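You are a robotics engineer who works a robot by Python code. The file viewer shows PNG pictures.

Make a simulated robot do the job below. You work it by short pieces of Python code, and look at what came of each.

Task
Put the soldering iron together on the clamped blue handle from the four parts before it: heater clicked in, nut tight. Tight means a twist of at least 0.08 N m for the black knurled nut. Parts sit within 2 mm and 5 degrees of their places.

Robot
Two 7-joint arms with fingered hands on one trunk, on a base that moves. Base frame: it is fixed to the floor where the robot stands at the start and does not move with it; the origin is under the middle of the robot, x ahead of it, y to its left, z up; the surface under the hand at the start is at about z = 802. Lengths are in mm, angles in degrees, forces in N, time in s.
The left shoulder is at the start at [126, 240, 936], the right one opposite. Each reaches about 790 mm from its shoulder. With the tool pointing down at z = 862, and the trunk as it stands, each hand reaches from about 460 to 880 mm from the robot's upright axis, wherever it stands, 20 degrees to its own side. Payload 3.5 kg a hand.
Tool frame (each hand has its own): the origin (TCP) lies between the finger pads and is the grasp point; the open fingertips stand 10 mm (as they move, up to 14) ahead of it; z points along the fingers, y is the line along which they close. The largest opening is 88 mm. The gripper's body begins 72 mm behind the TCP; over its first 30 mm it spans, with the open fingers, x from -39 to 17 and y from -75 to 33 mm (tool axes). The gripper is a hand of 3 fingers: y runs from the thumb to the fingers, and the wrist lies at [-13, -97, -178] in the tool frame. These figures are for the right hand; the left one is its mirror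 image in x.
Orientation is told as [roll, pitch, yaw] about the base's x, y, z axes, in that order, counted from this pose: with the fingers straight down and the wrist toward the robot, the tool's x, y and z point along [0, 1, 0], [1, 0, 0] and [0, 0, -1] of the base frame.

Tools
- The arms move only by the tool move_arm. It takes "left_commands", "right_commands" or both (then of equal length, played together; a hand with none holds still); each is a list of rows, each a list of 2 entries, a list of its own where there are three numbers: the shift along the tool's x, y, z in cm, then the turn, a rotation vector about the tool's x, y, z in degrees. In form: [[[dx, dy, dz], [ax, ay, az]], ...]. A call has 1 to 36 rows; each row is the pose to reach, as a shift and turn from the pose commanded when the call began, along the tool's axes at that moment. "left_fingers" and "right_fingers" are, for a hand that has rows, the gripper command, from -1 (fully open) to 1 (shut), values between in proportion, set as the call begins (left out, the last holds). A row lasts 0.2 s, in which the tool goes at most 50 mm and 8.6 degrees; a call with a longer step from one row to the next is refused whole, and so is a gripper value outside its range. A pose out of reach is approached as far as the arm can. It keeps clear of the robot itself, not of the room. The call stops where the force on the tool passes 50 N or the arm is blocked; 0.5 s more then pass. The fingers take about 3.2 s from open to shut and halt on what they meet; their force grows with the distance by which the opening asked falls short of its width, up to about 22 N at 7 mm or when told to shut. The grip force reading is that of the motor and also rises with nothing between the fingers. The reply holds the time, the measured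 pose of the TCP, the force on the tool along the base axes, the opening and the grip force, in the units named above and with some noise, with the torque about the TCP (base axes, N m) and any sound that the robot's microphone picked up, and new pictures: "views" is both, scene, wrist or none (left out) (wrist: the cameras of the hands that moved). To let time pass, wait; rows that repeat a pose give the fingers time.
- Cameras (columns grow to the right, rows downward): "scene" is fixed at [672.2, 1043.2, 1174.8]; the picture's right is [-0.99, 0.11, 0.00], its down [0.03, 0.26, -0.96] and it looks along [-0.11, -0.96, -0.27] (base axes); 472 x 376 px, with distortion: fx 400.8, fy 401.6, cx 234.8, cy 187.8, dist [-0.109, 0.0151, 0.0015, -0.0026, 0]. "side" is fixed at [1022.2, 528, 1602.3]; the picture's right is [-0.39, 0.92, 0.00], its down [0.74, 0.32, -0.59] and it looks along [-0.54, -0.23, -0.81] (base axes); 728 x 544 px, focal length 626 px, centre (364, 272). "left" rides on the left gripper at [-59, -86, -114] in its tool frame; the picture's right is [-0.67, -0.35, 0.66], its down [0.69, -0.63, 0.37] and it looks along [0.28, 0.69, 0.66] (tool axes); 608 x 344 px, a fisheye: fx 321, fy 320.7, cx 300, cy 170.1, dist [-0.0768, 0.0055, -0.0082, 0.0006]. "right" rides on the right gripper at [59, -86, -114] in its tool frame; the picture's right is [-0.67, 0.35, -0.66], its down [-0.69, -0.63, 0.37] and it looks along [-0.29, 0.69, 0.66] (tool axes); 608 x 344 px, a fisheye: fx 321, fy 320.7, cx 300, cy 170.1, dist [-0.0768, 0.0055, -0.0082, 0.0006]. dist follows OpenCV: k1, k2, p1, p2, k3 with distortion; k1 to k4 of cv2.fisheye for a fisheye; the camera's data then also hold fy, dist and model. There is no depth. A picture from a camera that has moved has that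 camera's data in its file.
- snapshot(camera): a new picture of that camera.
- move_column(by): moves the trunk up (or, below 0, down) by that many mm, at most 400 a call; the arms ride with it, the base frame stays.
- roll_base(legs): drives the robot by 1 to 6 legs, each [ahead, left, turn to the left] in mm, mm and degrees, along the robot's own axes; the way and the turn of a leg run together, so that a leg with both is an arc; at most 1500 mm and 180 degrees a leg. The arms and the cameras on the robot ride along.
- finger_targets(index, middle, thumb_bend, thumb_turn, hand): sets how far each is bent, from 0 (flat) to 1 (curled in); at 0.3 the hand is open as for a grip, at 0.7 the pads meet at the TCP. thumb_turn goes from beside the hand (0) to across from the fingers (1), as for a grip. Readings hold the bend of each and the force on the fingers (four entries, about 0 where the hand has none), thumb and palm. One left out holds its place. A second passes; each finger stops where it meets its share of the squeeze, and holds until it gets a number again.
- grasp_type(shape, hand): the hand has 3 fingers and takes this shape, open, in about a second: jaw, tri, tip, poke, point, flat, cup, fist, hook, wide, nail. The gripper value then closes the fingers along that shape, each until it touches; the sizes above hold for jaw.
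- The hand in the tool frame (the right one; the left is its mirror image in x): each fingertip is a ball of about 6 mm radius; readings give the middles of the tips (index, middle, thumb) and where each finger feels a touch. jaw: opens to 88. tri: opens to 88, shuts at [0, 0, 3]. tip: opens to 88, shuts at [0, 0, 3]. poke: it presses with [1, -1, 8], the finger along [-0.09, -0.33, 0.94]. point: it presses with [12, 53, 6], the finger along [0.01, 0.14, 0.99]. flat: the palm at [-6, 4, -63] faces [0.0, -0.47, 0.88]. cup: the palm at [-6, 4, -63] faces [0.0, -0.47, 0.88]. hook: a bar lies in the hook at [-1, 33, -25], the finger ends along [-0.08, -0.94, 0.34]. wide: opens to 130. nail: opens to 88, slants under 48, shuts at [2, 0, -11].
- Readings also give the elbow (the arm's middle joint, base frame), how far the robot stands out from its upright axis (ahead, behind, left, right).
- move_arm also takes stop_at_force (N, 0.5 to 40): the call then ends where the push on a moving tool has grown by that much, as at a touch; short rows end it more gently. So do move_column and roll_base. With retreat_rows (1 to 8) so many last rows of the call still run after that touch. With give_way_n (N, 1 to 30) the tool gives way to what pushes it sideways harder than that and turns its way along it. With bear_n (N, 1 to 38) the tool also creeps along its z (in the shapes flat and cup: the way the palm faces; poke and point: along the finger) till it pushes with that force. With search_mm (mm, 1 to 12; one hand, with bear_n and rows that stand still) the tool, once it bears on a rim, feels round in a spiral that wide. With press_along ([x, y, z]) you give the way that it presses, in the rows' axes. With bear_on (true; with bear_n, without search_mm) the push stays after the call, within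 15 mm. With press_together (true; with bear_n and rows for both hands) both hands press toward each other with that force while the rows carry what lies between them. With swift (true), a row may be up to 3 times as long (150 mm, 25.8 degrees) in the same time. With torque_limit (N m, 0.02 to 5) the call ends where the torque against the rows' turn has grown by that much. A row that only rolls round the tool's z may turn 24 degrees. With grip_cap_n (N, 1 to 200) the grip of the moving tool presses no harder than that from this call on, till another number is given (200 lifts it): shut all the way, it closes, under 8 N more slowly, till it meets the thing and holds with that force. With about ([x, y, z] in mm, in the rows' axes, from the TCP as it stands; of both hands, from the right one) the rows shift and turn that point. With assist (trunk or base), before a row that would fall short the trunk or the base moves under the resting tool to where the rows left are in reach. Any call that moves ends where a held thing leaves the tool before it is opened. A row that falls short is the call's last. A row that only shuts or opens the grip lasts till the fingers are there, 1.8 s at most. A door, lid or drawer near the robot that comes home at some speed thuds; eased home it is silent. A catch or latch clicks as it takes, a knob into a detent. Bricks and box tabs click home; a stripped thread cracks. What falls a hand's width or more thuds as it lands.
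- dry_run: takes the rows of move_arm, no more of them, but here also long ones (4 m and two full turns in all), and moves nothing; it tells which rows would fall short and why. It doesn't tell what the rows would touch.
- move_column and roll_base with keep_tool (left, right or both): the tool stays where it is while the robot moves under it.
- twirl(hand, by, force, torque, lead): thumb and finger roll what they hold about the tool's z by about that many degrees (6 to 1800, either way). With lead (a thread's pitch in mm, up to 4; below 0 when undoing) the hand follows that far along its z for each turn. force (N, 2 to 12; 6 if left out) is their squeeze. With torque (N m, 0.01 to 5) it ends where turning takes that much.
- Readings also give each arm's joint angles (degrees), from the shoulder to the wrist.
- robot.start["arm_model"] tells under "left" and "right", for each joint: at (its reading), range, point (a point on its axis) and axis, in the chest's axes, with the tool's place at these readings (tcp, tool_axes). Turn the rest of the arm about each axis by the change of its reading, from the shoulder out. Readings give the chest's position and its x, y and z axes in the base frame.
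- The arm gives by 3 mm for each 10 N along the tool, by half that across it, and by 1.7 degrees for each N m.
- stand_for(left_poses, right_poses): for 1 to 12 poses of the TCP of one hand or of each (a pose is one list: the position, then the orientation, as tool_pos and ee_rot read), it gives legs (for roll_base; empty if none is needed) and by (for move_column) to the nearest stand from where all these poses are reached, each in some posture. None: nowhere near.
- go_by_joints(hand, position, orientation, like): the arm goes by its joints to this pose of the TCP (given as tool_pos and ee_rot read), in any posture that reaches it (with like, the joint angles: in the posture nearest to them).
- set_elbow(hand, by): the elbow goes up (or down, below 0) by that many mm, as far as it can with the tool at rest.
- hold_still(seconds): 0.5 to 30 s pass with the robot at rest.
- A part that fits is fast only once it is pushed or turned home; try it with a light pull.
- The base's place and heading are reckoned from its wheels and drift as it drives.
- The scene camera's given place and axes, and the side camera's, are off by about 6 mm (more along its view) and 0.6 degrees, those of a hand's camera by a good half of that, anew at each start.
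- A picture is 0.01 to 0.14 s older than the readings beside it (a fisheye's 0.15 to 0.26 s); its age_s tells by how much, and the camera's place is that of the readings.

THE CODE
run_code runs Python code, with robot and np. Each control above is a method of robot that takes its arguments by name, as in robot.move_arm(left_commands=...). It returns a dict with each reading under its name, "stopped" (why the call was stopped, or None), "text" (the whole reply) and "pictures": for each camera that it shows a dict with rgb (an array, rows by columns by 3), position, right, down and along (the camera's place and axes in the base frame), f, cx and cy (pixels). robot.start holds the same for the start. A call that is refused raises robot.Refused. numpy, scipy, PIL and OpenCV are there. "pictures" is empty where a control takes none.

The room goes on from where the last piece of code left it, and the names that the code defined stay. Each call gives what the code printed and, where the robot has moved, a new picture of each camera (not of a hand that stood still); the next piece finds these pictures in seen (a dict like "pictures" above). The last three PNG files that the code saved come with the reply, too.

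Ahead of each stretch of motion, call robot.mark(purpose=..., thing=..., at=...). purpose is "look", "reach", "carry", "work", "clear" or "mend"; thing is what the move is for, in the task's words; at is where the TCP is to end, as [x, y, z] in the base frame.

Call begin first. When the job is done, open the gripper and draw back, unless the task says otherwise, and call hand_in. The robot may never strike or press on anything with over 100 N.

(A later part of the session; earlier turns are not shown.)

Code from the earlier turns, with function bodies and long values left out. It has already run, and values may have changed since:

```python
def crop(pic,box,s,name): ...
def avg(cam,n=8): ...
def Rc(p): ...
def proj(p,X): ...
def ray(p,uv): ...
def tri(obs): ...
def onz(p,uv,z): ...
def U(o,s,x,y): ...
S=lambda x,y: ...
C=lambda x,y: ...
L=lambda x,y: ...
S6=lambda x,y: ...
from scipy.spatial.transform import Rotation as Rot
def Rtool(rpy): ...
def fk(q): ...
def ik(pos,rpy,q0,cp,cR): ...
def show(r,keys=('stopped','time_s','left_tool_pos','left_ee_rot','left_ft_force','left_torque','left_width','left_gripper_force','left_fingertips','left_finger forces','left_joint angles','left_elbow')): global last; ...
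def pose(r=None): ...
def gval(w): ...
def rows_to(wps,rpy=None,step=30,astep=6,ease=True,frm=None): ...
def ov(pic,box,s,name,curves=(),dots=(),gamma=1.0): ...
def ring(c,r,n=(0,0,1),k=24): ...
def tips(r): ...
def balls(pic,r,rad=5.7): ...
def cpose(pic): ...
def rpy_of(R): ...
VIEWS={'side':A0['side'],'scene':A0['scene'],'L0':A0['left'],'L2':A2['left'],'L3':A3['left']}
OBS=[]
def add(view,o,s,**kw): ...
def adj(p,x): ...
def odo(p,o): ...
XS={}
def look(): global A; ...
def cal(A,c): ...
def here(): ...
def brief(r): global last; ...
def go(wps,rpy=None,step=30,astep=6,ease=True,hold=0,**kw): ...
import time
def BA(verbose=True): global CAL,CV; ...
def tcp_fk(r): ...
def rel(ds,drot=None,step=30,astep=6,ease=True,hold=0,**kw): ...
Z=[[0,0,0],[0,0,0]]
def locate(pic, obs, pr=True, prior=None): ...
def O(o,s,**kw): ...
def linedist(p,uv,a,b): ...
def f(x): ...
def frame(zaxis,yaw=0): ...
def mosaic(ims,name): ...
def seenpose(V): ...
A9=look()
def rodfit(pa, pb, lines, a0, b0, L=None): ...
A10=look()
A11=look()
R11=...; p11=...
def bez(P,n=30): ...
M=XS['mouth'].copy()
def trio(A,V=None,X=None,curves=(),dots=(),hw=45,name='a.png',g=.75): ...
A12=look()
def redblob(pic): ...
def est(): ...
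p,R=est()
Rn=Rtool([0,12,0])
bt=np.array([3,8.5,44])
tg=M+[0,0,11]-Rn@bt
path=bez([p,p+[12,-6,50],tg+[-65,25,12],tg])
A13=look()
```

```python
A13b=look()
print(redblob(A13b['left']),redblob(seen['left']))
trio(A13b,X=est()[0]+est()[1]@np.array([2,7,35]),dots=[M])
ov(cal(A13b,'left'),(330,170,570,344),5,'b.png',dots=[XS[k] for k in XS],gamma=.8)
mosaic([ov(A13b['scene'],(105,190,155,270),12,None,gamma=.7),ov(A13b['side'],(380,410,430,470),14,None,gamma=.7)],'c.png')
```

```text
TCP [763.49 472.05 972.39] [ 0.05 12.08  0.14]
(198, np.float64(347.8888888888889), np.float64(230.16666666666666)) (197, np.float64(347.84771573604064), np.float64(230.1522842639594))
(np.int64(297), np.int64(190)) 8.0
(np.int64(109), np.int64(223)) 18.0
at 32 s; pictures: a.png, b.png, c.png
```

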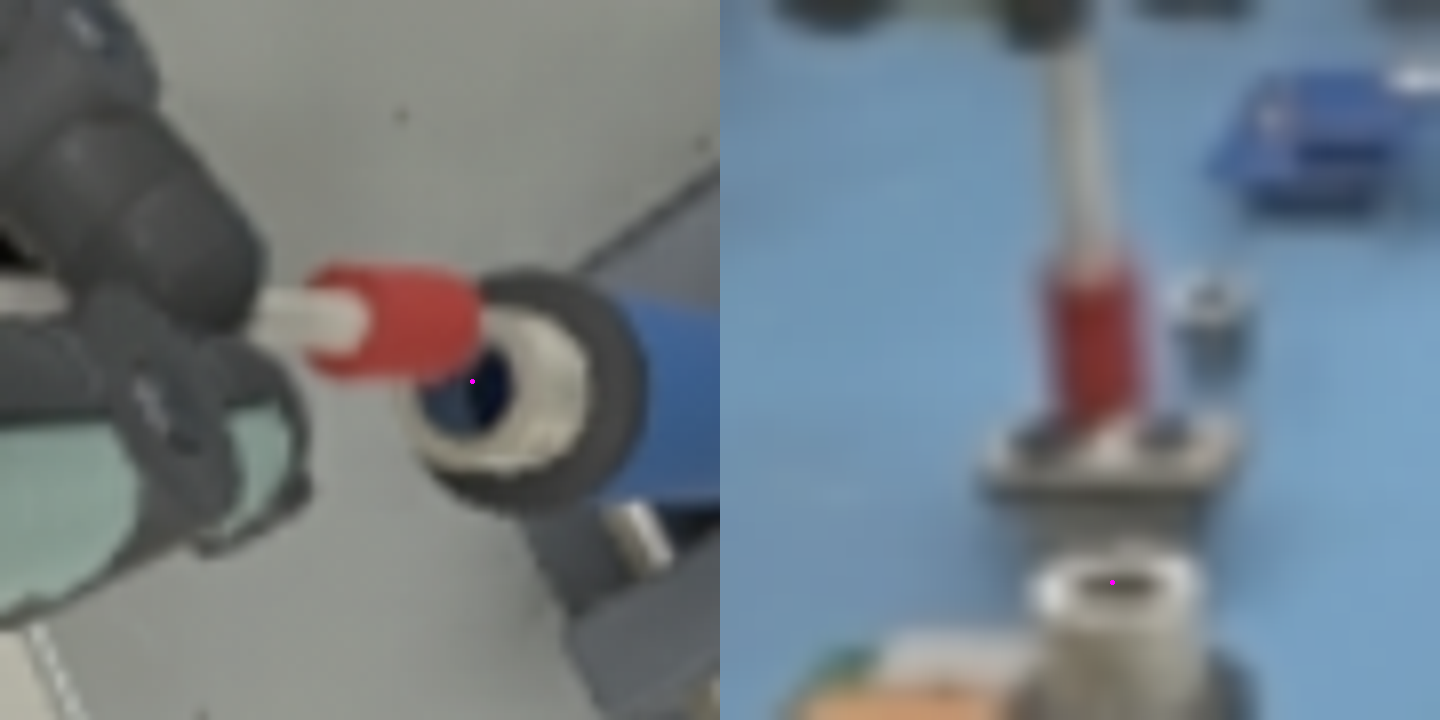

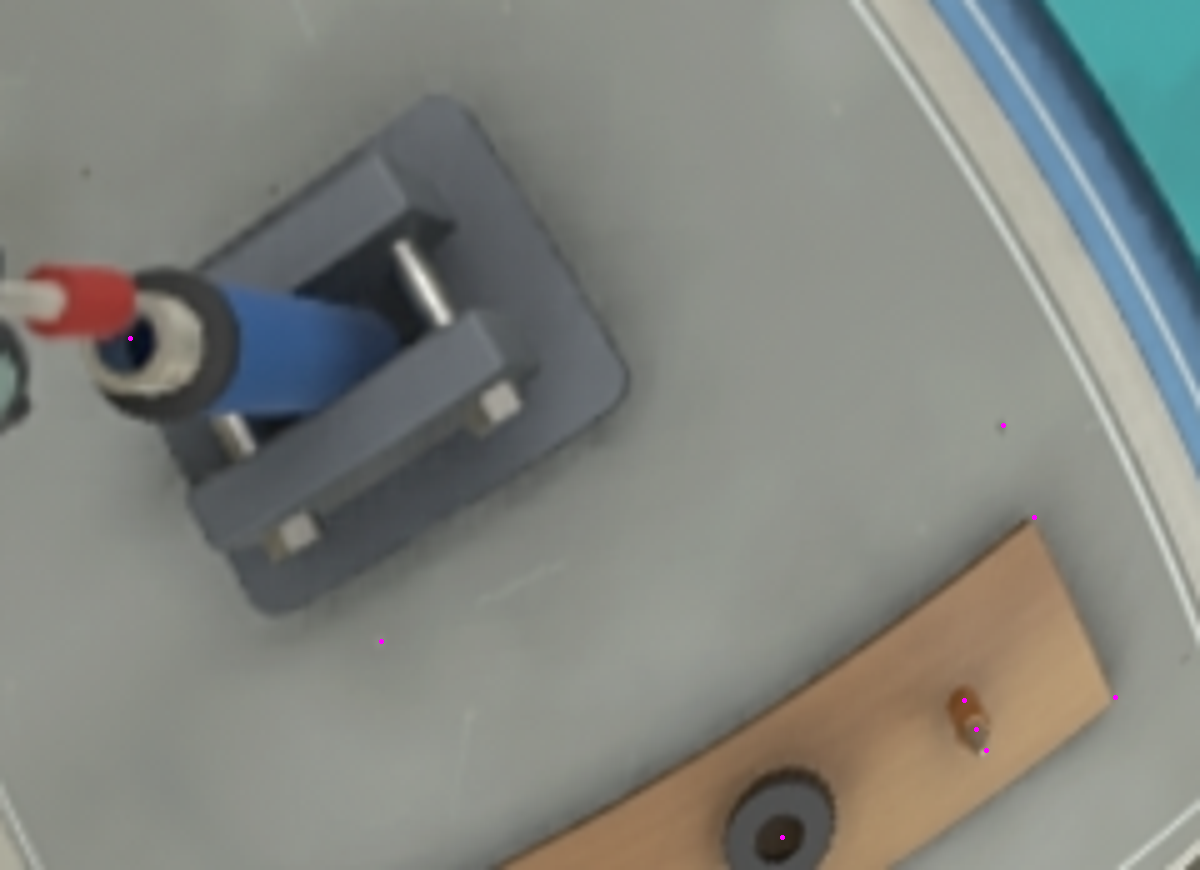

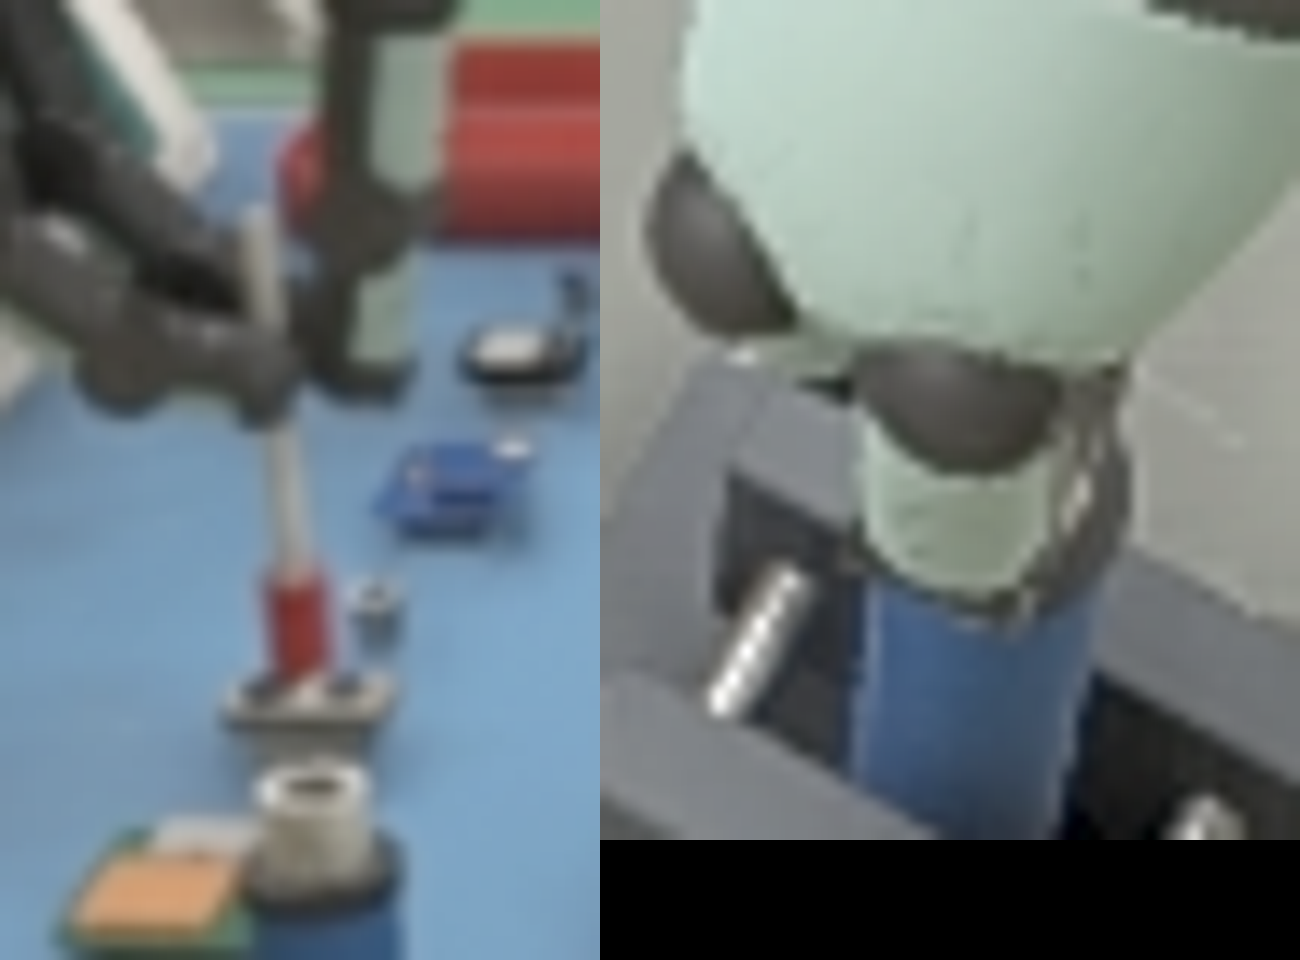

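```python
VIEWS['L13']=A13b['left']
add('L13',(297,190),8,mouth=(465,385))
add('L13',(330,170),5,d1=(1002,427),b2=(1032,520),b1=(1113,699),nut_top=(779,838),tip_top=(984,751),d4=(380,642,.5))
BA(False); M=XS['mouth'].copy(); print(M)
V=CV['L13']; p13,R13=seenpose(V)
for uv in [(338,322),(312,355),(305,365)]:
    X,e=tri([(V,U((297,190),8,*uv)),(CV['scene'],U((109,223),18,1088-720,272))]); print(X,X-M,e,R13.T@(X-p13))
def sample(n=14):
    out=[]
    for i in range(n):
        s=robot.snapshot(camera='left'); out.append(s['pictures']['left']); print(np.round(redblob(out[-1]),1),s['text'][:40].replace('\n',' '))
    return out
r14=rel([[-0.7,0,-7]],step=3); SS=sample()
```

```text
L0 TCP seen [ 387.6   429.52 1073.19] read [ 387.43  429.48 1072.66]
L2 TCP seen [ 586.15  542.1  1072.11] read [ 586.48  541.11 1072.06]
L3 TCP seen [622.84 521.24 965.65] read [622.54 521.8  966.6 ]
L4 TCP seen [639.66 511.66 894.78] read [639.03 511.35 894.54]
L5 TCP seen [641.78 511.37 859.93] read [643.11 511.34 859.36]
L7 TCP seen [646.04 540.68 891.79] read [646.07 540.94 892.21]
L6 TCP seen [642.3  511.32 857.51] read [642.45 511.44 857.47]
L8 TCP seen [645.2  523.59 853.61] read [644.4  523.65 853.58]
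L13 TCP seen [763.39 471.67 972.32] read [763.49 472.05 972.39]
[762.78 475.17 917.2 ]
[763.6  471.34 943.51] [ 0.82 -3.84 26.31] [array([0.4, 0.4]), array([-0.2, -0.1])] [-0.36  6.24 28.12]
[762.91 473.99 944.5 ] [ 0.12 -1.18 27.3 ] [array([0.1, 0.1]), array([-0.1, -0. ])] [ 2.29  5.36 27.3 ]
[762.69 474.75 944.78] [-0.1  -0.42 27.58] [array([-0., -0.]), array([0., 0.])] [ 3.05  5.09 27.08]
time_s: 33.7
left_tool_pos: [763.4, 471.6, 964.0]
left_ee_rot: [0.2, 11.9, 0.3]
left_ft_force: [-0.1, -0.6, 0.8]
left_torque: [0.01, -0.01, -0.02]
left_width: 0.1
left_gripper_force: 0.1
left_bend: [0.74, 0.72, 0.69, 1.0]
left_finger forces: [0.0, 1.1, 0.0, 0.0, 0.1, 0.1]
left_fingertips: [[-4.3, -1.5, -1.1], [8.6, 2.9, -0.7], [0.8, -8.7, 2.9]]
left_touch: [-, [3.7, 1.9, -0.9], -]
left_joint angles: [51.0, 62.3, -33.8, 85.0, 89.9, -91.7, 52.9]
left joints allow a turn about the tool's z of: [80.0, -90.0]
[227.  352.2 226.3] taken
[227.  351.1 226.5] taken
[232.  349.8 227.8] taken
[209.  346.9 230.7] taken
[170.  343.4 236.6] taken
[164.  342.8 238.9] taken
[167.  342.4 238.2] taken
[168.  343.5 237.3] taken
[207.  346.9 231.5] taken
[223.  350.4 227.8] taken
[227.  350.3 228.5] taken
[231.  350.3 227.7] taken
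[223.  351.6 226.3] taken
[220.  349.1 229.1] taken
at 35 s; pictures: scene, left, side
```

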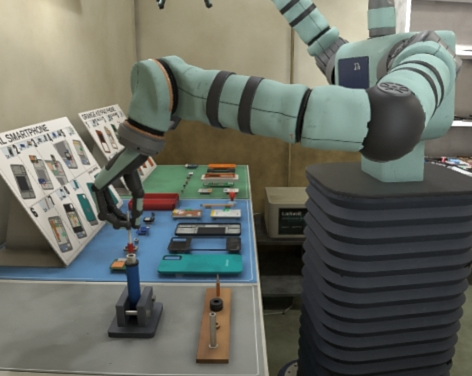

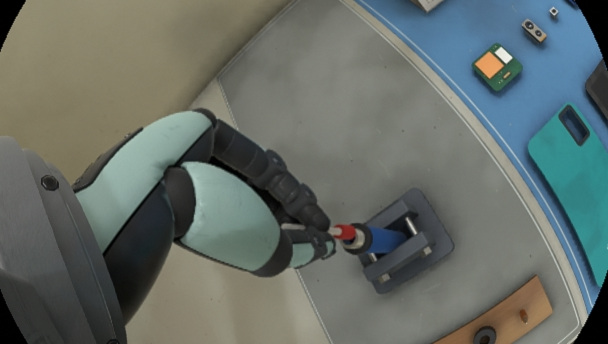

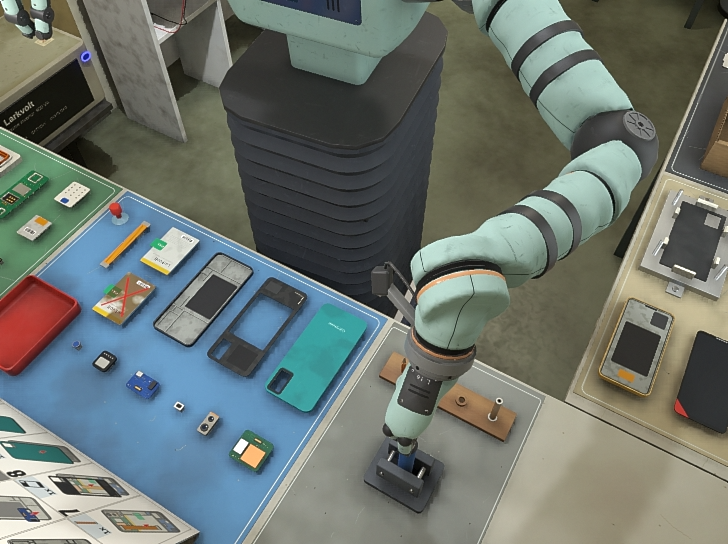

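```python
mosaic([ov(s,(280,200,375,260),3,None,gamma=.6) for s in (SS[0],SS[3],SS[5],SS[8],SS[12])],'a.png')
r15=robot.move_arm(left_commands=[Z],grip_cap_n=200); brief(r15)
SS=[];SC=[]
for i in range(9):
    SS.append(robot.snapshot(camera='left')['pictures']['left']); SC.append(robot.snapshot(camera='scene')['pictures']['scene']); print(np.round(redblob(SS[-1]),1))
mosaic([ov(s,(112,205,144,268),6,None,gamma=.7) for s in SC[:8]],'b.png')
```

```text
time_s: 38.5
left_tool_pos: [763.3, 471.6, 964.0]
left_ee_rot: [0.2, 11.9, 0.3]
left_ft_force: [-0.3, 0.8, 0.4]
left_mean force: [-0.25, 0.05, -0.14]
left_torque: [-0.01, 0.0, 0.01]
left_width: 0.1
left_gripper_force: 0.2
left_bend: [0.74, 0.73, 0.69, 1.0]
left_finger forces: [0.0, 0.4, 0.1, 0.0, 0.1, 0.0]
left_fingertips: [[-4.3, -1.5, -1.1], [10.2, 1.8, -0.5], [0.8, -8.7, 2.9]]
left_touch: [-, [4.1, 0.5, -1.8], -]
left_joint angles: [51.0, 62.4, -33.8, 85.0, 89.9, -91.7, 52.9]
left joints allow a turn about the tool's z of: [80.0, -90.0]
[219.  348.9 230.2]
[213.  346.9 230.5]
[213.  346.2 231.3]
[192.  345.7 233.2]
[199.  346.2 232.7]
[198.  345.3 234.6]
[227.  350.8 226.2]
[214.  347.8 228.2]
[210.  346.1 232.3]
at 40 s; pictures: scene, side, a.png, b.png
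```

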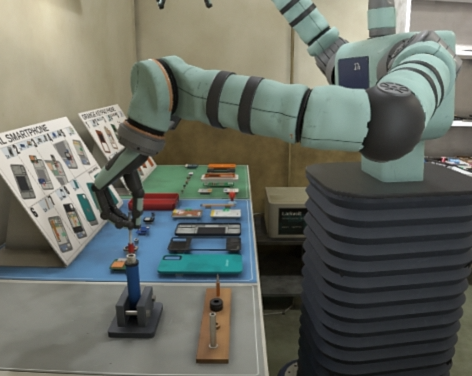

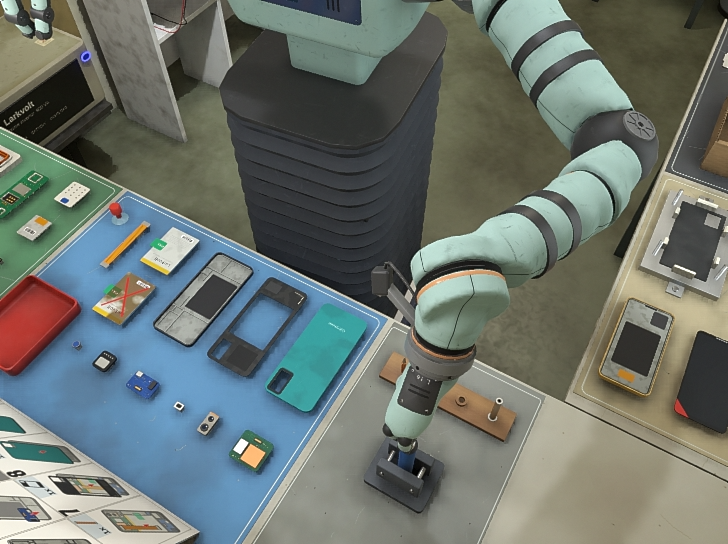

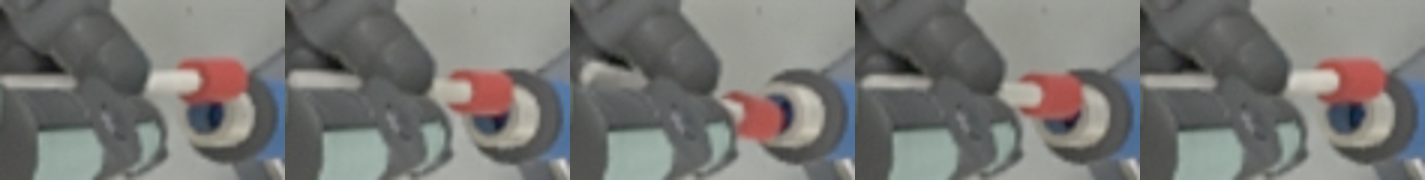

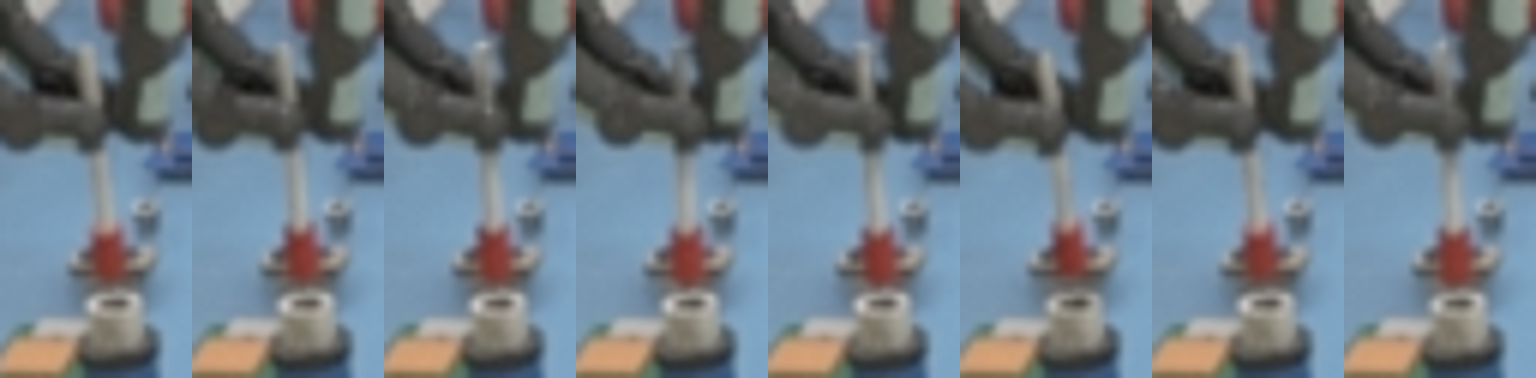

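```python
def relrows(ds,drots=None,**kw):
    p,R=here(); rows=[]
    for i,d in enumerate(ds):
        rv=np.zeros(3) if drots is None else R.T@np.array(drots[i],float)
        rows.append([(R.T@np.array(d,float)/10).tolist(),rv.tolist()])
    r=robot.move_arm(left_commands=rows,**kw); brief(r); return r
d0=np.array([-1.6,1.0,-1.0]); ro=np.array([4.7,-1.8,0])
ds=[d0*u for u in (.33,.67,1)]+[d0+[0,0,-0.7*i] for i in range(1,15)]
rs=[ro*u for u in (.33,.67,1)]+[ro]*14
r16=relrows(ds,rs)
SS=[];SC=[]
for i in range(4):
    SS.append(robot.snapshot(camera='left')['pictures']['left']); SC.append(robot.snapshot(camera='scene')['pictures']['scene']); print(np.round(redblob(SS[-1]),1))
time.sleep(1.5); A16=look()
mosaic([ov(s,(112,205,144,275),6,None,gamma=.7) for s in SC+[A16['scene']]],'b.png')
trio(A16,X=M+[0,0,15],dots=[M])
```

```text
time_s: 45.5
left_tool_pos: [759.2, 473.4, 954.5]
left_ee_rot: [4.8, 10.1, 1.1]
left_ft_force: [0.6, -0.3, 0.3]
left_torque: [-0.02, 0.03, -0.01]
left_width: 0.1
left_gripper_force: 0.0
left_bend: [0.74, 0.73, 0.69, 1.0]
left_finger forces: [0.0, 0.1, 0.0, 0.0, 0.0, 0.0]
left_fingertips: [[-4.3, -1.5, -1.1], [8.4, 0.8, -1.0], [0.8, -8.7, 2.9]]
left_joint angles: [49.8, 62.5, -35.4, 88.6, 83.9, -91.0, 55.6]
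left joints allow a turn about the tool's z of: [90.0, -90.0]
[0 0 0]
[0 0 0]
[0 0 0]
[0 0 0]
TCP [760.26 471.85 954.4 ] [ 4.65 10.23  1.09]
(np.int64(285), np.int64(184)) 8.0
(np.int64(110), np.int64(226)) 18.0
at 46 s; pictures: scene, left, side, b.png, a.png
```

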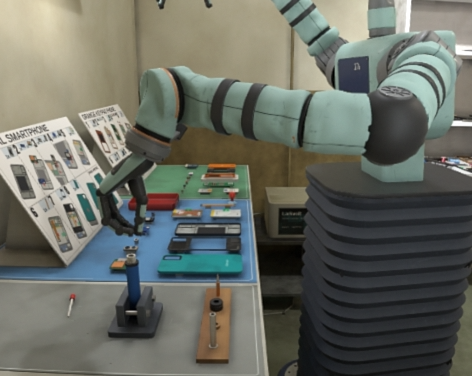

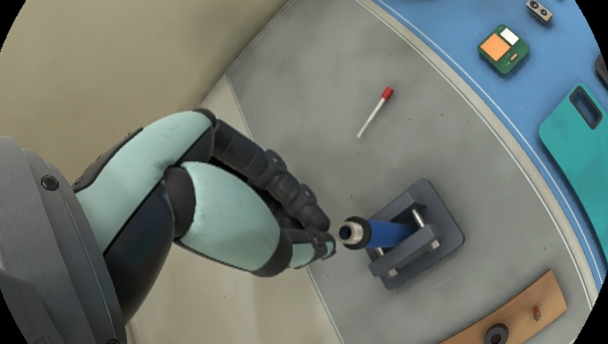

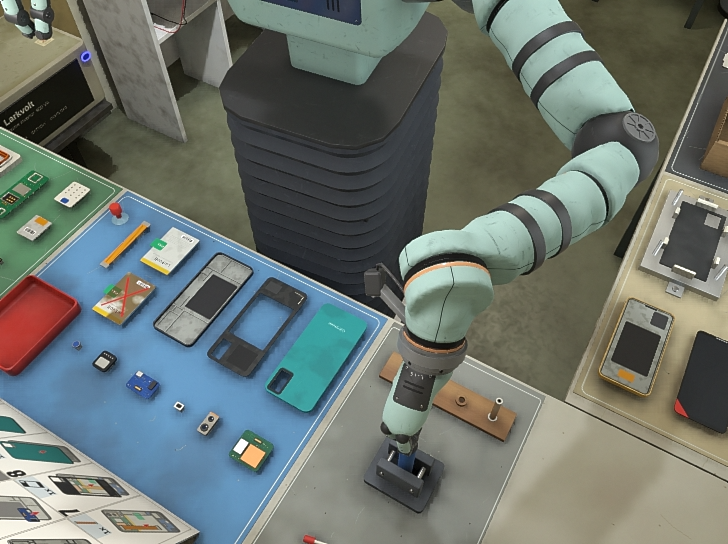

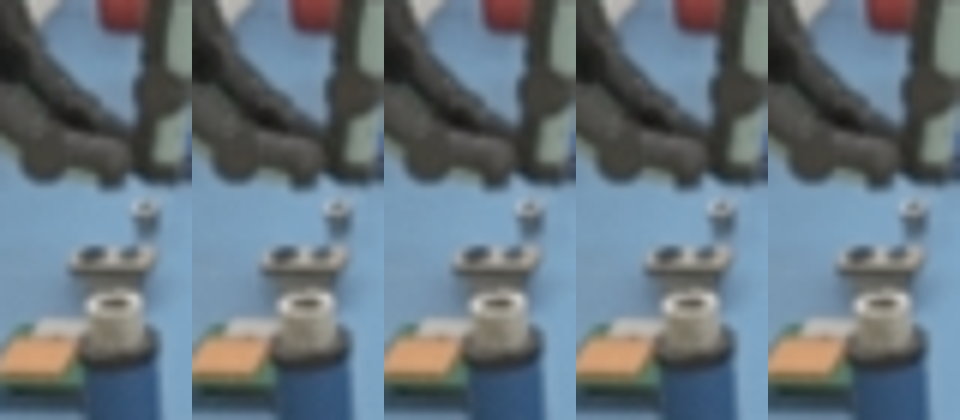

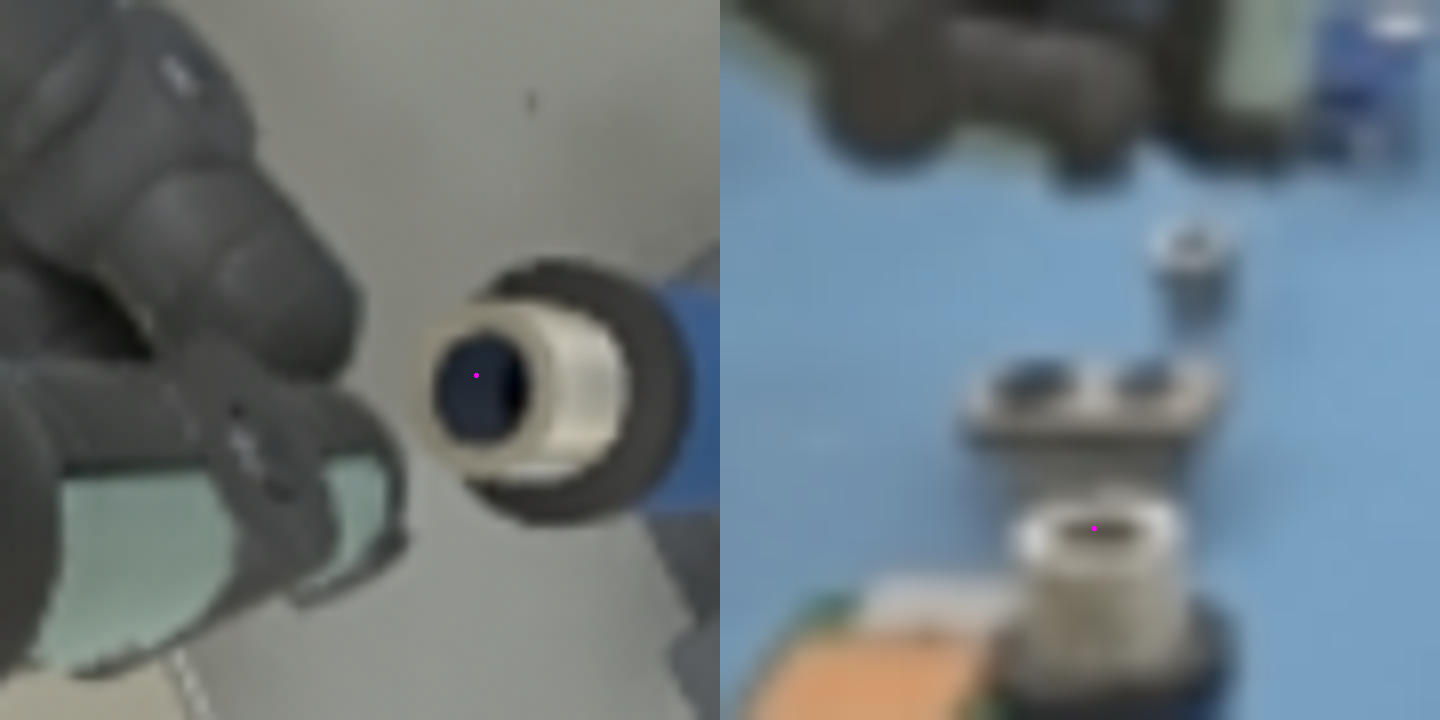

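```python
print(r16['text'])
A16=look(); A16['right']=avg('right',4)
ov(cal(A16,'left'),(345,75,405,150),12,'a.png')
mosaic([ov(A16['scene'],(55,287,90,322),16,None),ov(A16['side'],(295,524,345,544),16,None)],'b.png')
ov(cal(A16,'left'),(330,170,580,344),5,'c.png',dots=[XS[k] for k in XS],gamma=.8)
```

```text
time_s: 45.5
left_tool_pos: [759.2, 473.4, 954.5]
left_ee_rot: [4.8, 10.1, 1.1]
left_ft_force: [0.6, -0.3, 0.3]
left_torque: [-0.02, 0.03, -0.01]
left_width: 0.1
left_gripper_force: 0.0
left_shape: fingers
left_bend: [0.74, 0.73, 0.69, 1.0]
left_finger forces: [0.0, 0.1, 0.0, 0.0, 0.0, 0.0]
left_fingertips: [[-4.3, -1.5, -1.1], [8.4, 0.8, -1.0], [0.8, -8.7, 2.9]]
left_joint angles: [49.8, 62.5, -35.4, 88.6, 83.9, -91.0, 55.6]
left_elbow: [429.9, 578.9, 1119.8]
right_tool_pos: [677.5, 127.8, 1325.0]
right_ee_rot: [0.1, 0.0, -0.2]
right_ft_force: [0.3, 0.2, 0.6]
right_torque: [0.05, 0.02, -0.01]
right_width: 87.9
right_gripper_force: 0.1
right_shape: jaw
right_bend: [0.3, 0.3, 0.3, 0.97]
right_finger forces: [0.0, 0.1, 0.0, 0.0, 0.0, 0.0]
right_fingertips: [[5.4, 49.3, 2.2], [-8.1, 49.6, 3.7], [0.5, -49.8, 1.3]]
right_joint angles: [143.8, 40.2, -95.1, 79.6, -102.6, 96.0, -141.4]
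right_elbow: [443.3, -139.0, 1457.1]
left joints allow a turn about the tool's z of: [90.0, -90.0]
trunk travel left (down, up): [-270.0, 185.0]
robot x, y, heading: [196.1, 111.6, -0.1]
stands out: [611.0, 261.0, 544.0, 315.0]
chest position: [199.0, 111.5, 1194.1]
chest axes: [[0.9955, -0.0001, -0.0945], [0.0, 1.0, -0.0013], [0.0945, 0.0013, 0.9955]]
TCP [760.26 471.85 954.4 ] [ 4.65 10.23  1.09]
at 46 s; pictures: a.png, b.png, c.png
```

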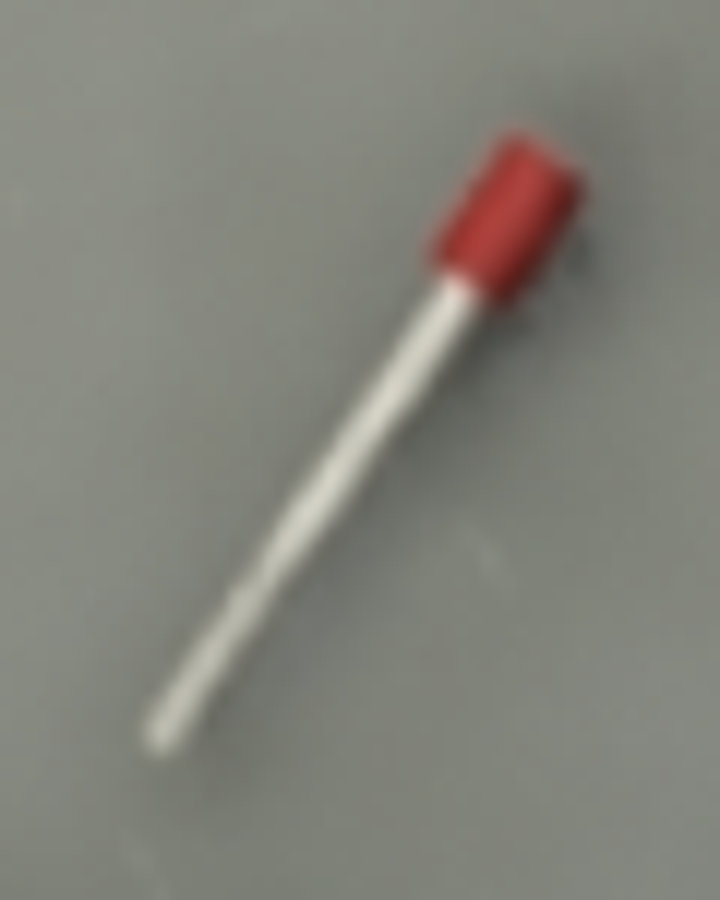

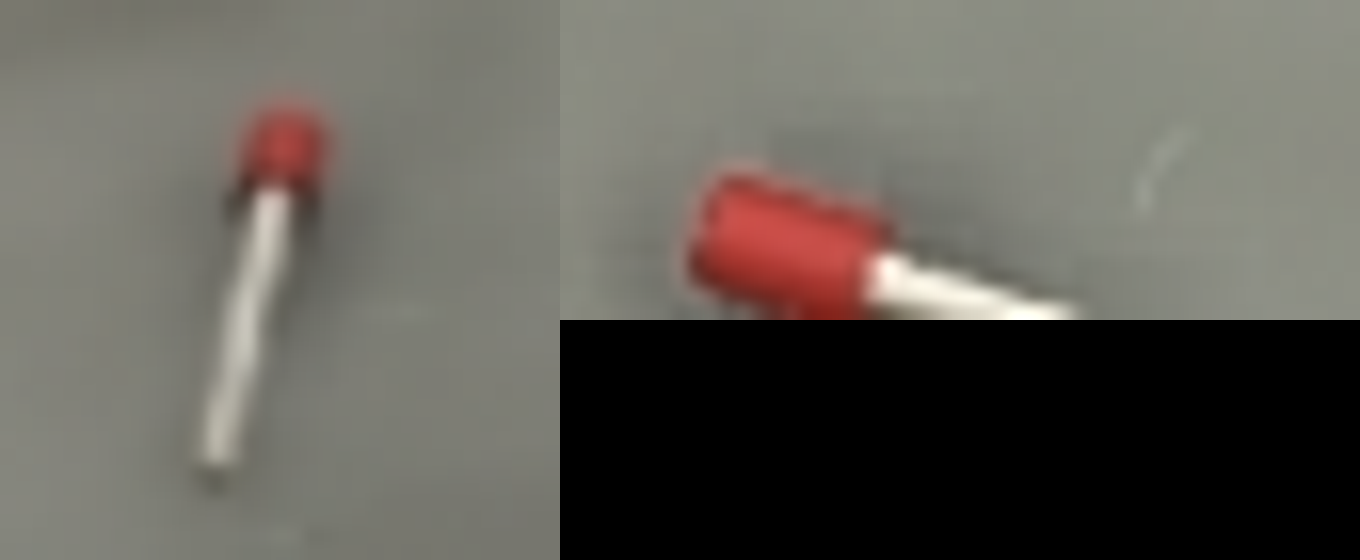

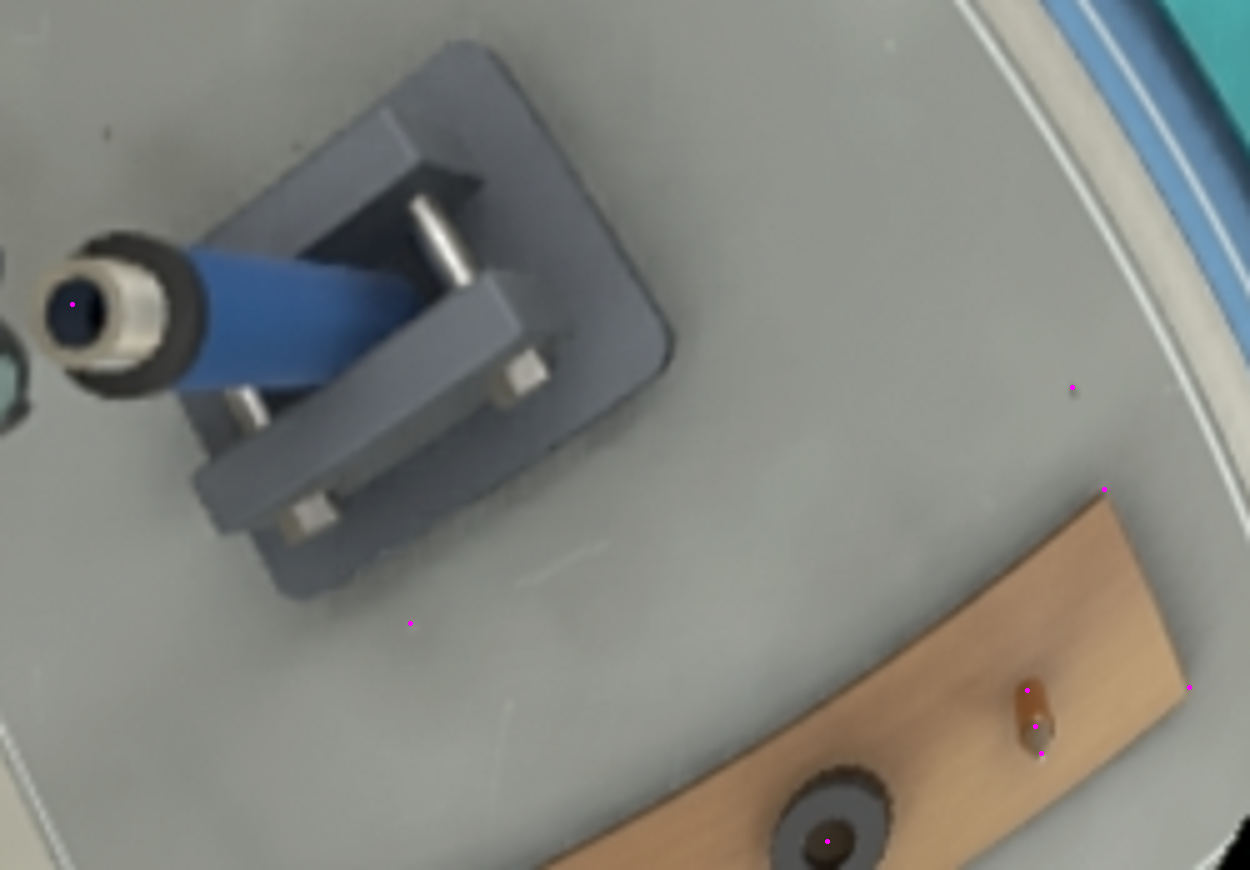

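```python
VIEWS['L16']=A16['left']
add('L16',(285,184),8,mouth=(481,387))
add('L16',(330,170),5,d1=(1073,391),b2=(1104,493),b1=(1189,690),nut_top=(829,844),tip_top=(1042,759),d4=(412,627,.5))
add('L16',(345,75),12,h3=(165,735,.3),r3=(468,283,.4),e3=(558,152,.4))
add('scene',(55,287),16,h3=(219,445,.3),r3=(276,192,.5))
add('side',(295,524),16,r3=(872-560,274,.4),e3=(698-560,222,.4))
import io,contextlib
def BAq():
    with contextlib.redirect_stdout(io.StringIO()): BA(False)
BAq(); M=XS['mouth'].copy()
p16,R16=seenpose(CV['L16']); print(p16,M)
for k in('h3','r3','e3','d1'): print(k,XS[k],[(o[1],(proj(CV[o[1]],XS[k])[0]-o[2]).round(1).tolist()) for o in OBS if o[0]==k])
print(np.linalg.norm(XS['h3']-XS['r3']),np.linalg.norm(XS['e3']-XS['r3']))
V=CV['L16']
print('wall',onz(V,(226,75),801),onz(V,(290,3),801),onz(CV['L2'],(290,71),801))
print('clamp base',[onz(V,U((330,170),5,*uv),811).round() for uv in [(465,30),(685,345),(290,610)]])
print('jaw',tri([(V,U((330,170),5,386,108)),(CV['side'],S6(160,787))]),tri([(V,U((330,170),5,222,535)),(CV['side'],S6(508,737))]))
print('poster',onz(CV['scene'],(66,266),802),onz(CV['L0'],(344,28),802))
print('platform0',tri([(CV['scene'],(335,232)),(CV['side'],(231,128))]),[onz(CV['side'],uv,760).round() for uv in[(231,128),(365,168)]])
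cp=np.array(r16['chest position']); cR=np.array(r16['chest axes']).T
def chest(dz):
    u=-dz/220; pit=5.4+u*(24.7-5.4)
    return cp+np.array([97*u,0,-245*u]),Rot.from_euler('y',pit,degrees=True).as_matrix()
G=XS['r3']+(XS['h3']-XS['r3'])*.25
q0=np.array(r16['left_joint angles'])
for dz in (0,-60,-120):
    c,Rr=chest(dz)
    for yaw in (0,10):
        q,e=ik(G,[0,0,yaw],q0,c,Rr); print(dz,yaw,q.round(),round(e,1),[(Rr@fk(q)[2][i]+c).round() for i in (3,5,6)])
print(robot.stand_for(left_poses=[[*G,0,0,8]])['text'])
```

```text
[760.78 471.52 954.82] [762.6  475.27 917.17]
h3 [875.13 452.74 805.19] [('L16', [-0.0, -0.0]), ('scene', [0.1, 0.1])]
r3 [882.34 405.94 806.4 ] [('L16', [-0.0, -0.1]), ('scene', [-0.3, 0.3]), ('side', [0.1, -0.2])]
e3 [884.42 392.14 806.27] [('L16', [-0.0, 0.1]), ('side', [-0.1, -0.0])]
d1 [666.31 387.53 802.08] [('L2', [-0.1, -0.2]), ('side', [0.1, -0.1]), ('L7', [0.1, -0.1]), ('L8', [0.1, 0.1]), ('L13', [-0.1, -0.1]), ('L16', [-0.0, 0.1])]
47.372736659997216 13.955086518017467
wall [1160.37  547.53  801.  ] [1141.64  382.57  801.  ] [1166.68  546.65  801.  ]
clamp base [array([793., 431., 811.]), array([723., 436., 811.]), array([733., 521., 811.])]
jaw (array([780.73, 444.32, 845.07]), [array([ 0.2, -0.5]), array([ 0.3, -0. ])]) (array([744.39, 506.16, 849.85]), [array([ 0. , -0.1]), array([ 0., -0.])])
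poster [931.61 267.44 802.  ] [931.19 275.32 802.  ]
platform0 (array([ 197.93, -137.52,  692.97]), [array([ 3.4, -3.1]), array([-1.9,  6.9])]) [array([239., -96., 760.]), array([235., 195., 760.])]
0 0 [ 60.  32. -45.  33.  67. -45.  23.] 0.0 [array([ 509.,  440., 1068.]), array([784., 430., 984.]), array([817., 430., 940.])]
0 10 [ 60.  32. -48.  36.  58. -49.  44.] 0.0 [array([ 509.,  439., 1067.]), array([783., 413., 984.]), array([815., 419., 940.])]
-60 0 [ 59.  45. -39.  63.  64. -64.  42.] 0.0 [array([ 507.,  504., 1003.]), array([784., 430., 984.]), array([817., 430., 940.])]
-60 10 [ 59.  44. -40.  64.  59. -69.  58.] 0.0 [array([ 509.,  499., 1003.]), array([783., 413., 984.]), array([815., 419., 940.])]
-120 0 [ 62.  54. -33.  79.  70. -78.  51.] 0.0 [array([518., 536., 952.]), array([784., 430., 984.]), array([817., 430., 940.])]
-120 10 [ 63.  53. -34.  80.  66. -84.  66.] 0.0 [array([523., 530., 951.]), array([783., 413., 984.]), array([815., 419., 940.])]
legs: []
by: -200.0
at 46 s; pictures: scene, side
```

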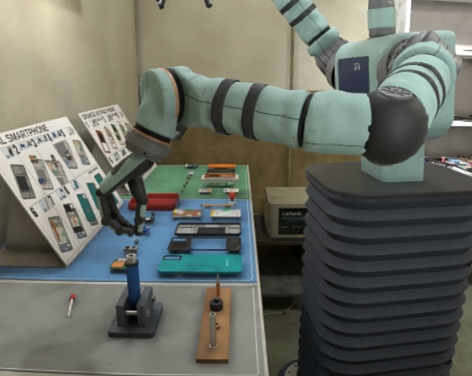

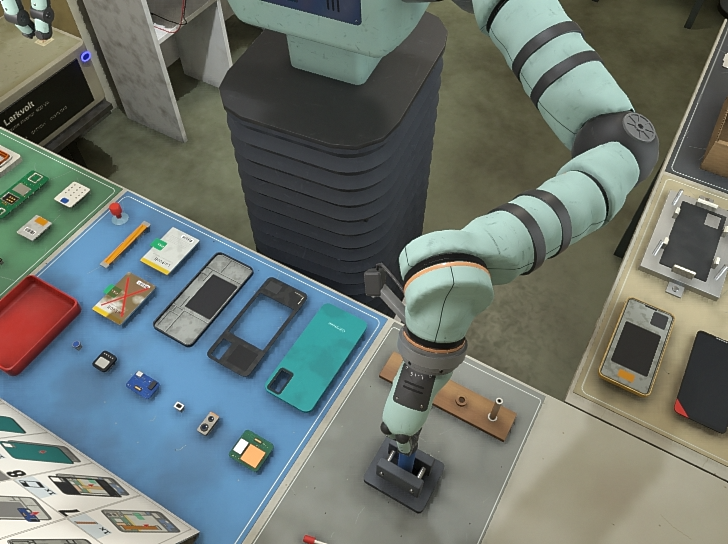

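```python
hx=XS['h3']-XS['r3']; hx/=np.linalg.norm(hx); G=XS['r3']+hx*12; print(G)
rows=rows_to([[850,430,930],[G[0],G[1],860],[G[0],G[1],792]],[0,0,8.7],frm=here())
print(robot.dry_run(left_commands=rows)['text'])
for dz in (0,-60):
    c,Rr=chest(dz)
    for yaw in (-30,-55,-90):
        q,e=ik([G[0],G[1],795],[0,0,8.7],q0,c,Rr)
        Ra=Rot.from_matrix(Rtool([0,0,8.7])); Rb=Rot.from_matrix(Rtool([90,0,yaw]))
        print(dz,yaw,q.round(),round(e,1))
        for u in np.linspace(0,1,7):
            Ru=(Ra*Rot.from_rotvec((Ra.inv()*Rb).as_rotvec()*u)).as_matrix()
            q,e=ik(np.array([880,417,980])*(1-u)+u*np.array([772,480,960]),rpy_of(Ru),q,c,Rr)
            if u in(0.5,1): print('   ',u,q.round(),round(e,1),[(Rr@fk(q)[2][i]+c).round() for i in (3,5,6)])
```

```text
[880.51 417.79 806.1 ]
every row is in reach
left fingertips at the last pose, as now bent (base frame): [[881.0, 414.0, 793.0], [881.0, 427.0, 793.0], [872.0, 418.0, 789.0]]
0 -30 [ 61.  30. -49.  32.  59. -45.  39.] 0.0
    0.5 [ 60.  55. -59.  91.  39. -89.  60.] 0.0 [array([ 473.,  539., 1121.]), array([ 691.,  355., 1090.]), array([ 734.,  379., 1064.])]
    1.0 [ 54.  62. -79. 102.   2. -97.  56.] 0.0 [array([ 438.,  569., 1110.]), array([599., 374., 973.]), array([650., 396., 973.])]
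0 -55 [ 61.  30. -49.  32.  59. -45.  39.] 0.0
    0.5 [ 54.  61. -56.  97.  28. -70.  53.] 0.0 [array([ 442.,  568., 1117.]), array([ 665.,  391., 1078.]), array([ 713.,  404., 1056.])]
    1.0 [ 42.  73. -70. 104. -33. -59.  55.] 0.0 [array([ 379.,  612., 1122.]), array([571., 457., 973.]), array([626., 456., 973.])]
0 -90 [ 61.  30. -49.  32.  59. -45.  39.] 0.0
    0.5 [ 41.  65. -45.  98.  14. -38.  40.] 0.0 [array([ 398.,  594., 1100.]), array([ 644.,  451., 1060.]), array([ 696.,  447., 1043.])]
    1.0 [ 14.  54. -13.  84. -34.  36. -20.] 0.0 [array([ 311.,  587., 1017.]), array([594., 577., 973.]), array([638., 544., 973.])]
-60 -30 [ 59.  44. -41.  63.  58. -66.  55.] 0.0
    0.5 [  65.   62.  -50.  102.   50. -101.   60.] 0.0 [array([ 489.,  558., 1072.]), array([ 691.,  355., 1090.]), array([ 734.,  379., 1064.])]
    1.0 [  58.   72.  -71.  117.   10. -101.   50.] 0.0 [array([ 444.,  595., 1073.]), array([599., 374., 973.]), array([650., 396., 973.])]
-60 -55 [ 59.  44. -41.  63.  58. -66.  55.] 0.0
    0.5 [ 57.  68. -45. 108.  40. -80.  50.] 0.0 [array([ 455.,  587., 1069.]), array([ 665.,  391., 1078.]), array([ 713.,  404., 1056.])]
    1.0 [ 41.  84. -57. 119. -23. -59.  46.] 0.0 [array([ 376.,  632., 1092.]), array([571., 457., 973.]), array([626., 456., 973.])]
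-60 -90 [ 59.  44. -41.  63.  58. -66.  55.] 0.0
    0.5 [ 44.  74. -35. 109.  30. -46.  34.] 0.0 [array([ 407.,  614., 1061.]), array([ 644.,  451., 1060.]), array([ 696.,  447., 1043.])]
    1.0 [ 12.  67.  -8.  99. -23.  26. -15.] 0.0 [array([ 312.,  624., 1000.]), array([594., 577., 973.]), array([638., 544., 973.])]
at 46 s; pictures: scene, side
```

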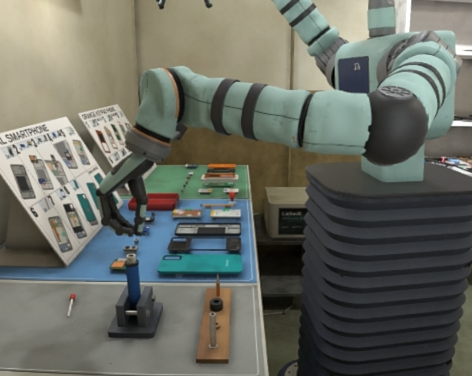

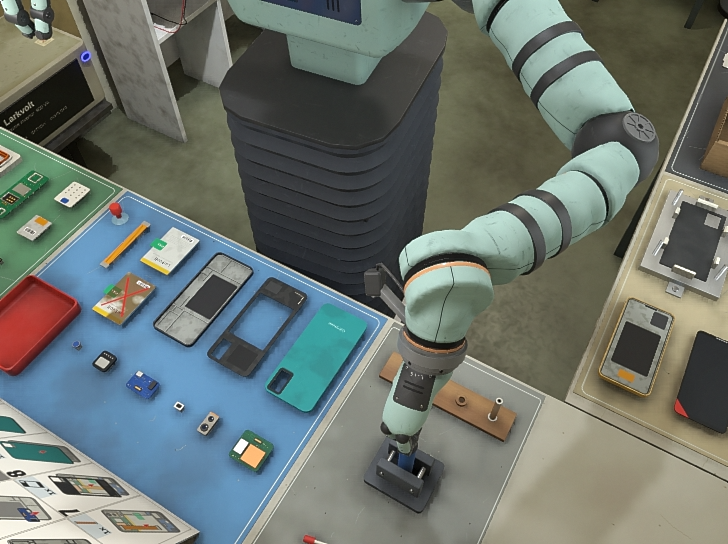

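```python
robot.mark(purpose='mend',thing='heater',at=[880,419,797])
p,R=est()
r=go(bez([p,[830,435,958],[878,420,930],[880,419.5,885]]),[0,0,8.7],step=40,left_fingers=-0.5)
r=robot.grasp_type(shape='nail',hand='left'); brief(r)
r17=go([[880.2,419.5,824]],None,step=8,hold=1,left_fingers=gval(15)); A17=look()
trio(A17,X=G+[0,0,15],dots=[XS[k] for k in XS],hw=60)
```

```text
time_s: 48.0
left_tool_pos: [880.2, 419.8, 884.8]
left_ee_rot: [0.5, -0.2, 8.3]
left_ft_force: [0.2, 0.7, 0.3]
left_torque: [0.02, 0.02, 0.03]
left_width: 68.3
left_gripper_force: 0.0
left_bend: [0.4, 0.4, 0.39, 0.99]
left_finger forces: [0.0, 0.0, 0.0, 0.0, 0.1, 0.0]
left_fingertips: [[-5.1, 39.1, 4.2], [10.2, 38.7, 4.5], [0.5, -39.9, 2.7]]
left_joint angles: [59.1, 39.7, -40.0, 55.1, 59.6, -66.6, 49.9]
left joints allow a turn about the tool's z of: [40.0, -50.0]
time_s: 48.9
left_tool_pos: [879.8, 420.2, 886.2]
left_ee_rot: [0.4, -0.1, 8.4]
left_ft_force: [-0.1, -0.4, 0.3]
left_torque: [0.0, 0.01, -0.02]
left_width: 79.1
left_gripper_force: 0.0
left_bend: [0.31, 0.9, 0.33, 1.0]
left_finger forces: [0.0, 0.0, 0.1, 0.0, 0.1, 0.0]
left_fingertips: [[-1.0, 48.4, 1.7], [8.1, -2.5, -36.7], [-1.0, -49.7, 1.0]]
left_joint angles: [59.2, 39.7, -40.0, 55.0, 59.7, -66.7, 49.8]
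time_s: 51.8
left_tool_pos: [879.4, 419.2, 822.9]
left_ee_rot: [0.4, -0.1, 8.4]
left_ft_force: [0.2, -0.6, 0.3]
left_torque: [-0.01, 0.0, 0.02]
left_width: 16.3
left_gripper_force: 0.1
left_bend: [0.72, 0.93, 0.5, 1.0]
left_finger forces: [0.1, 0.0, 0.0, 0.0, 0.1, 0.0]
left_fingertips: [[-1.7, 14.5, -11.2], [7.7, -3.1, -38.4], [-2.0, -13.4, -11.8]]
left_joint angles: [57.9, 33.9, -41.7, 43.6, 54.9, -54.9, 43.8]
left joints allow a turn about the tool's z of: [20.0, -40.0]
TCP [880.57 419.46 822.72] [0.32 0.01 8.25]
(np.int64(256), np.int64(166)) 6.0
(np.int64(43), np.int64(268)) 13.333333333333334
at 52 s; pictures: scene, left, side, a.png
```

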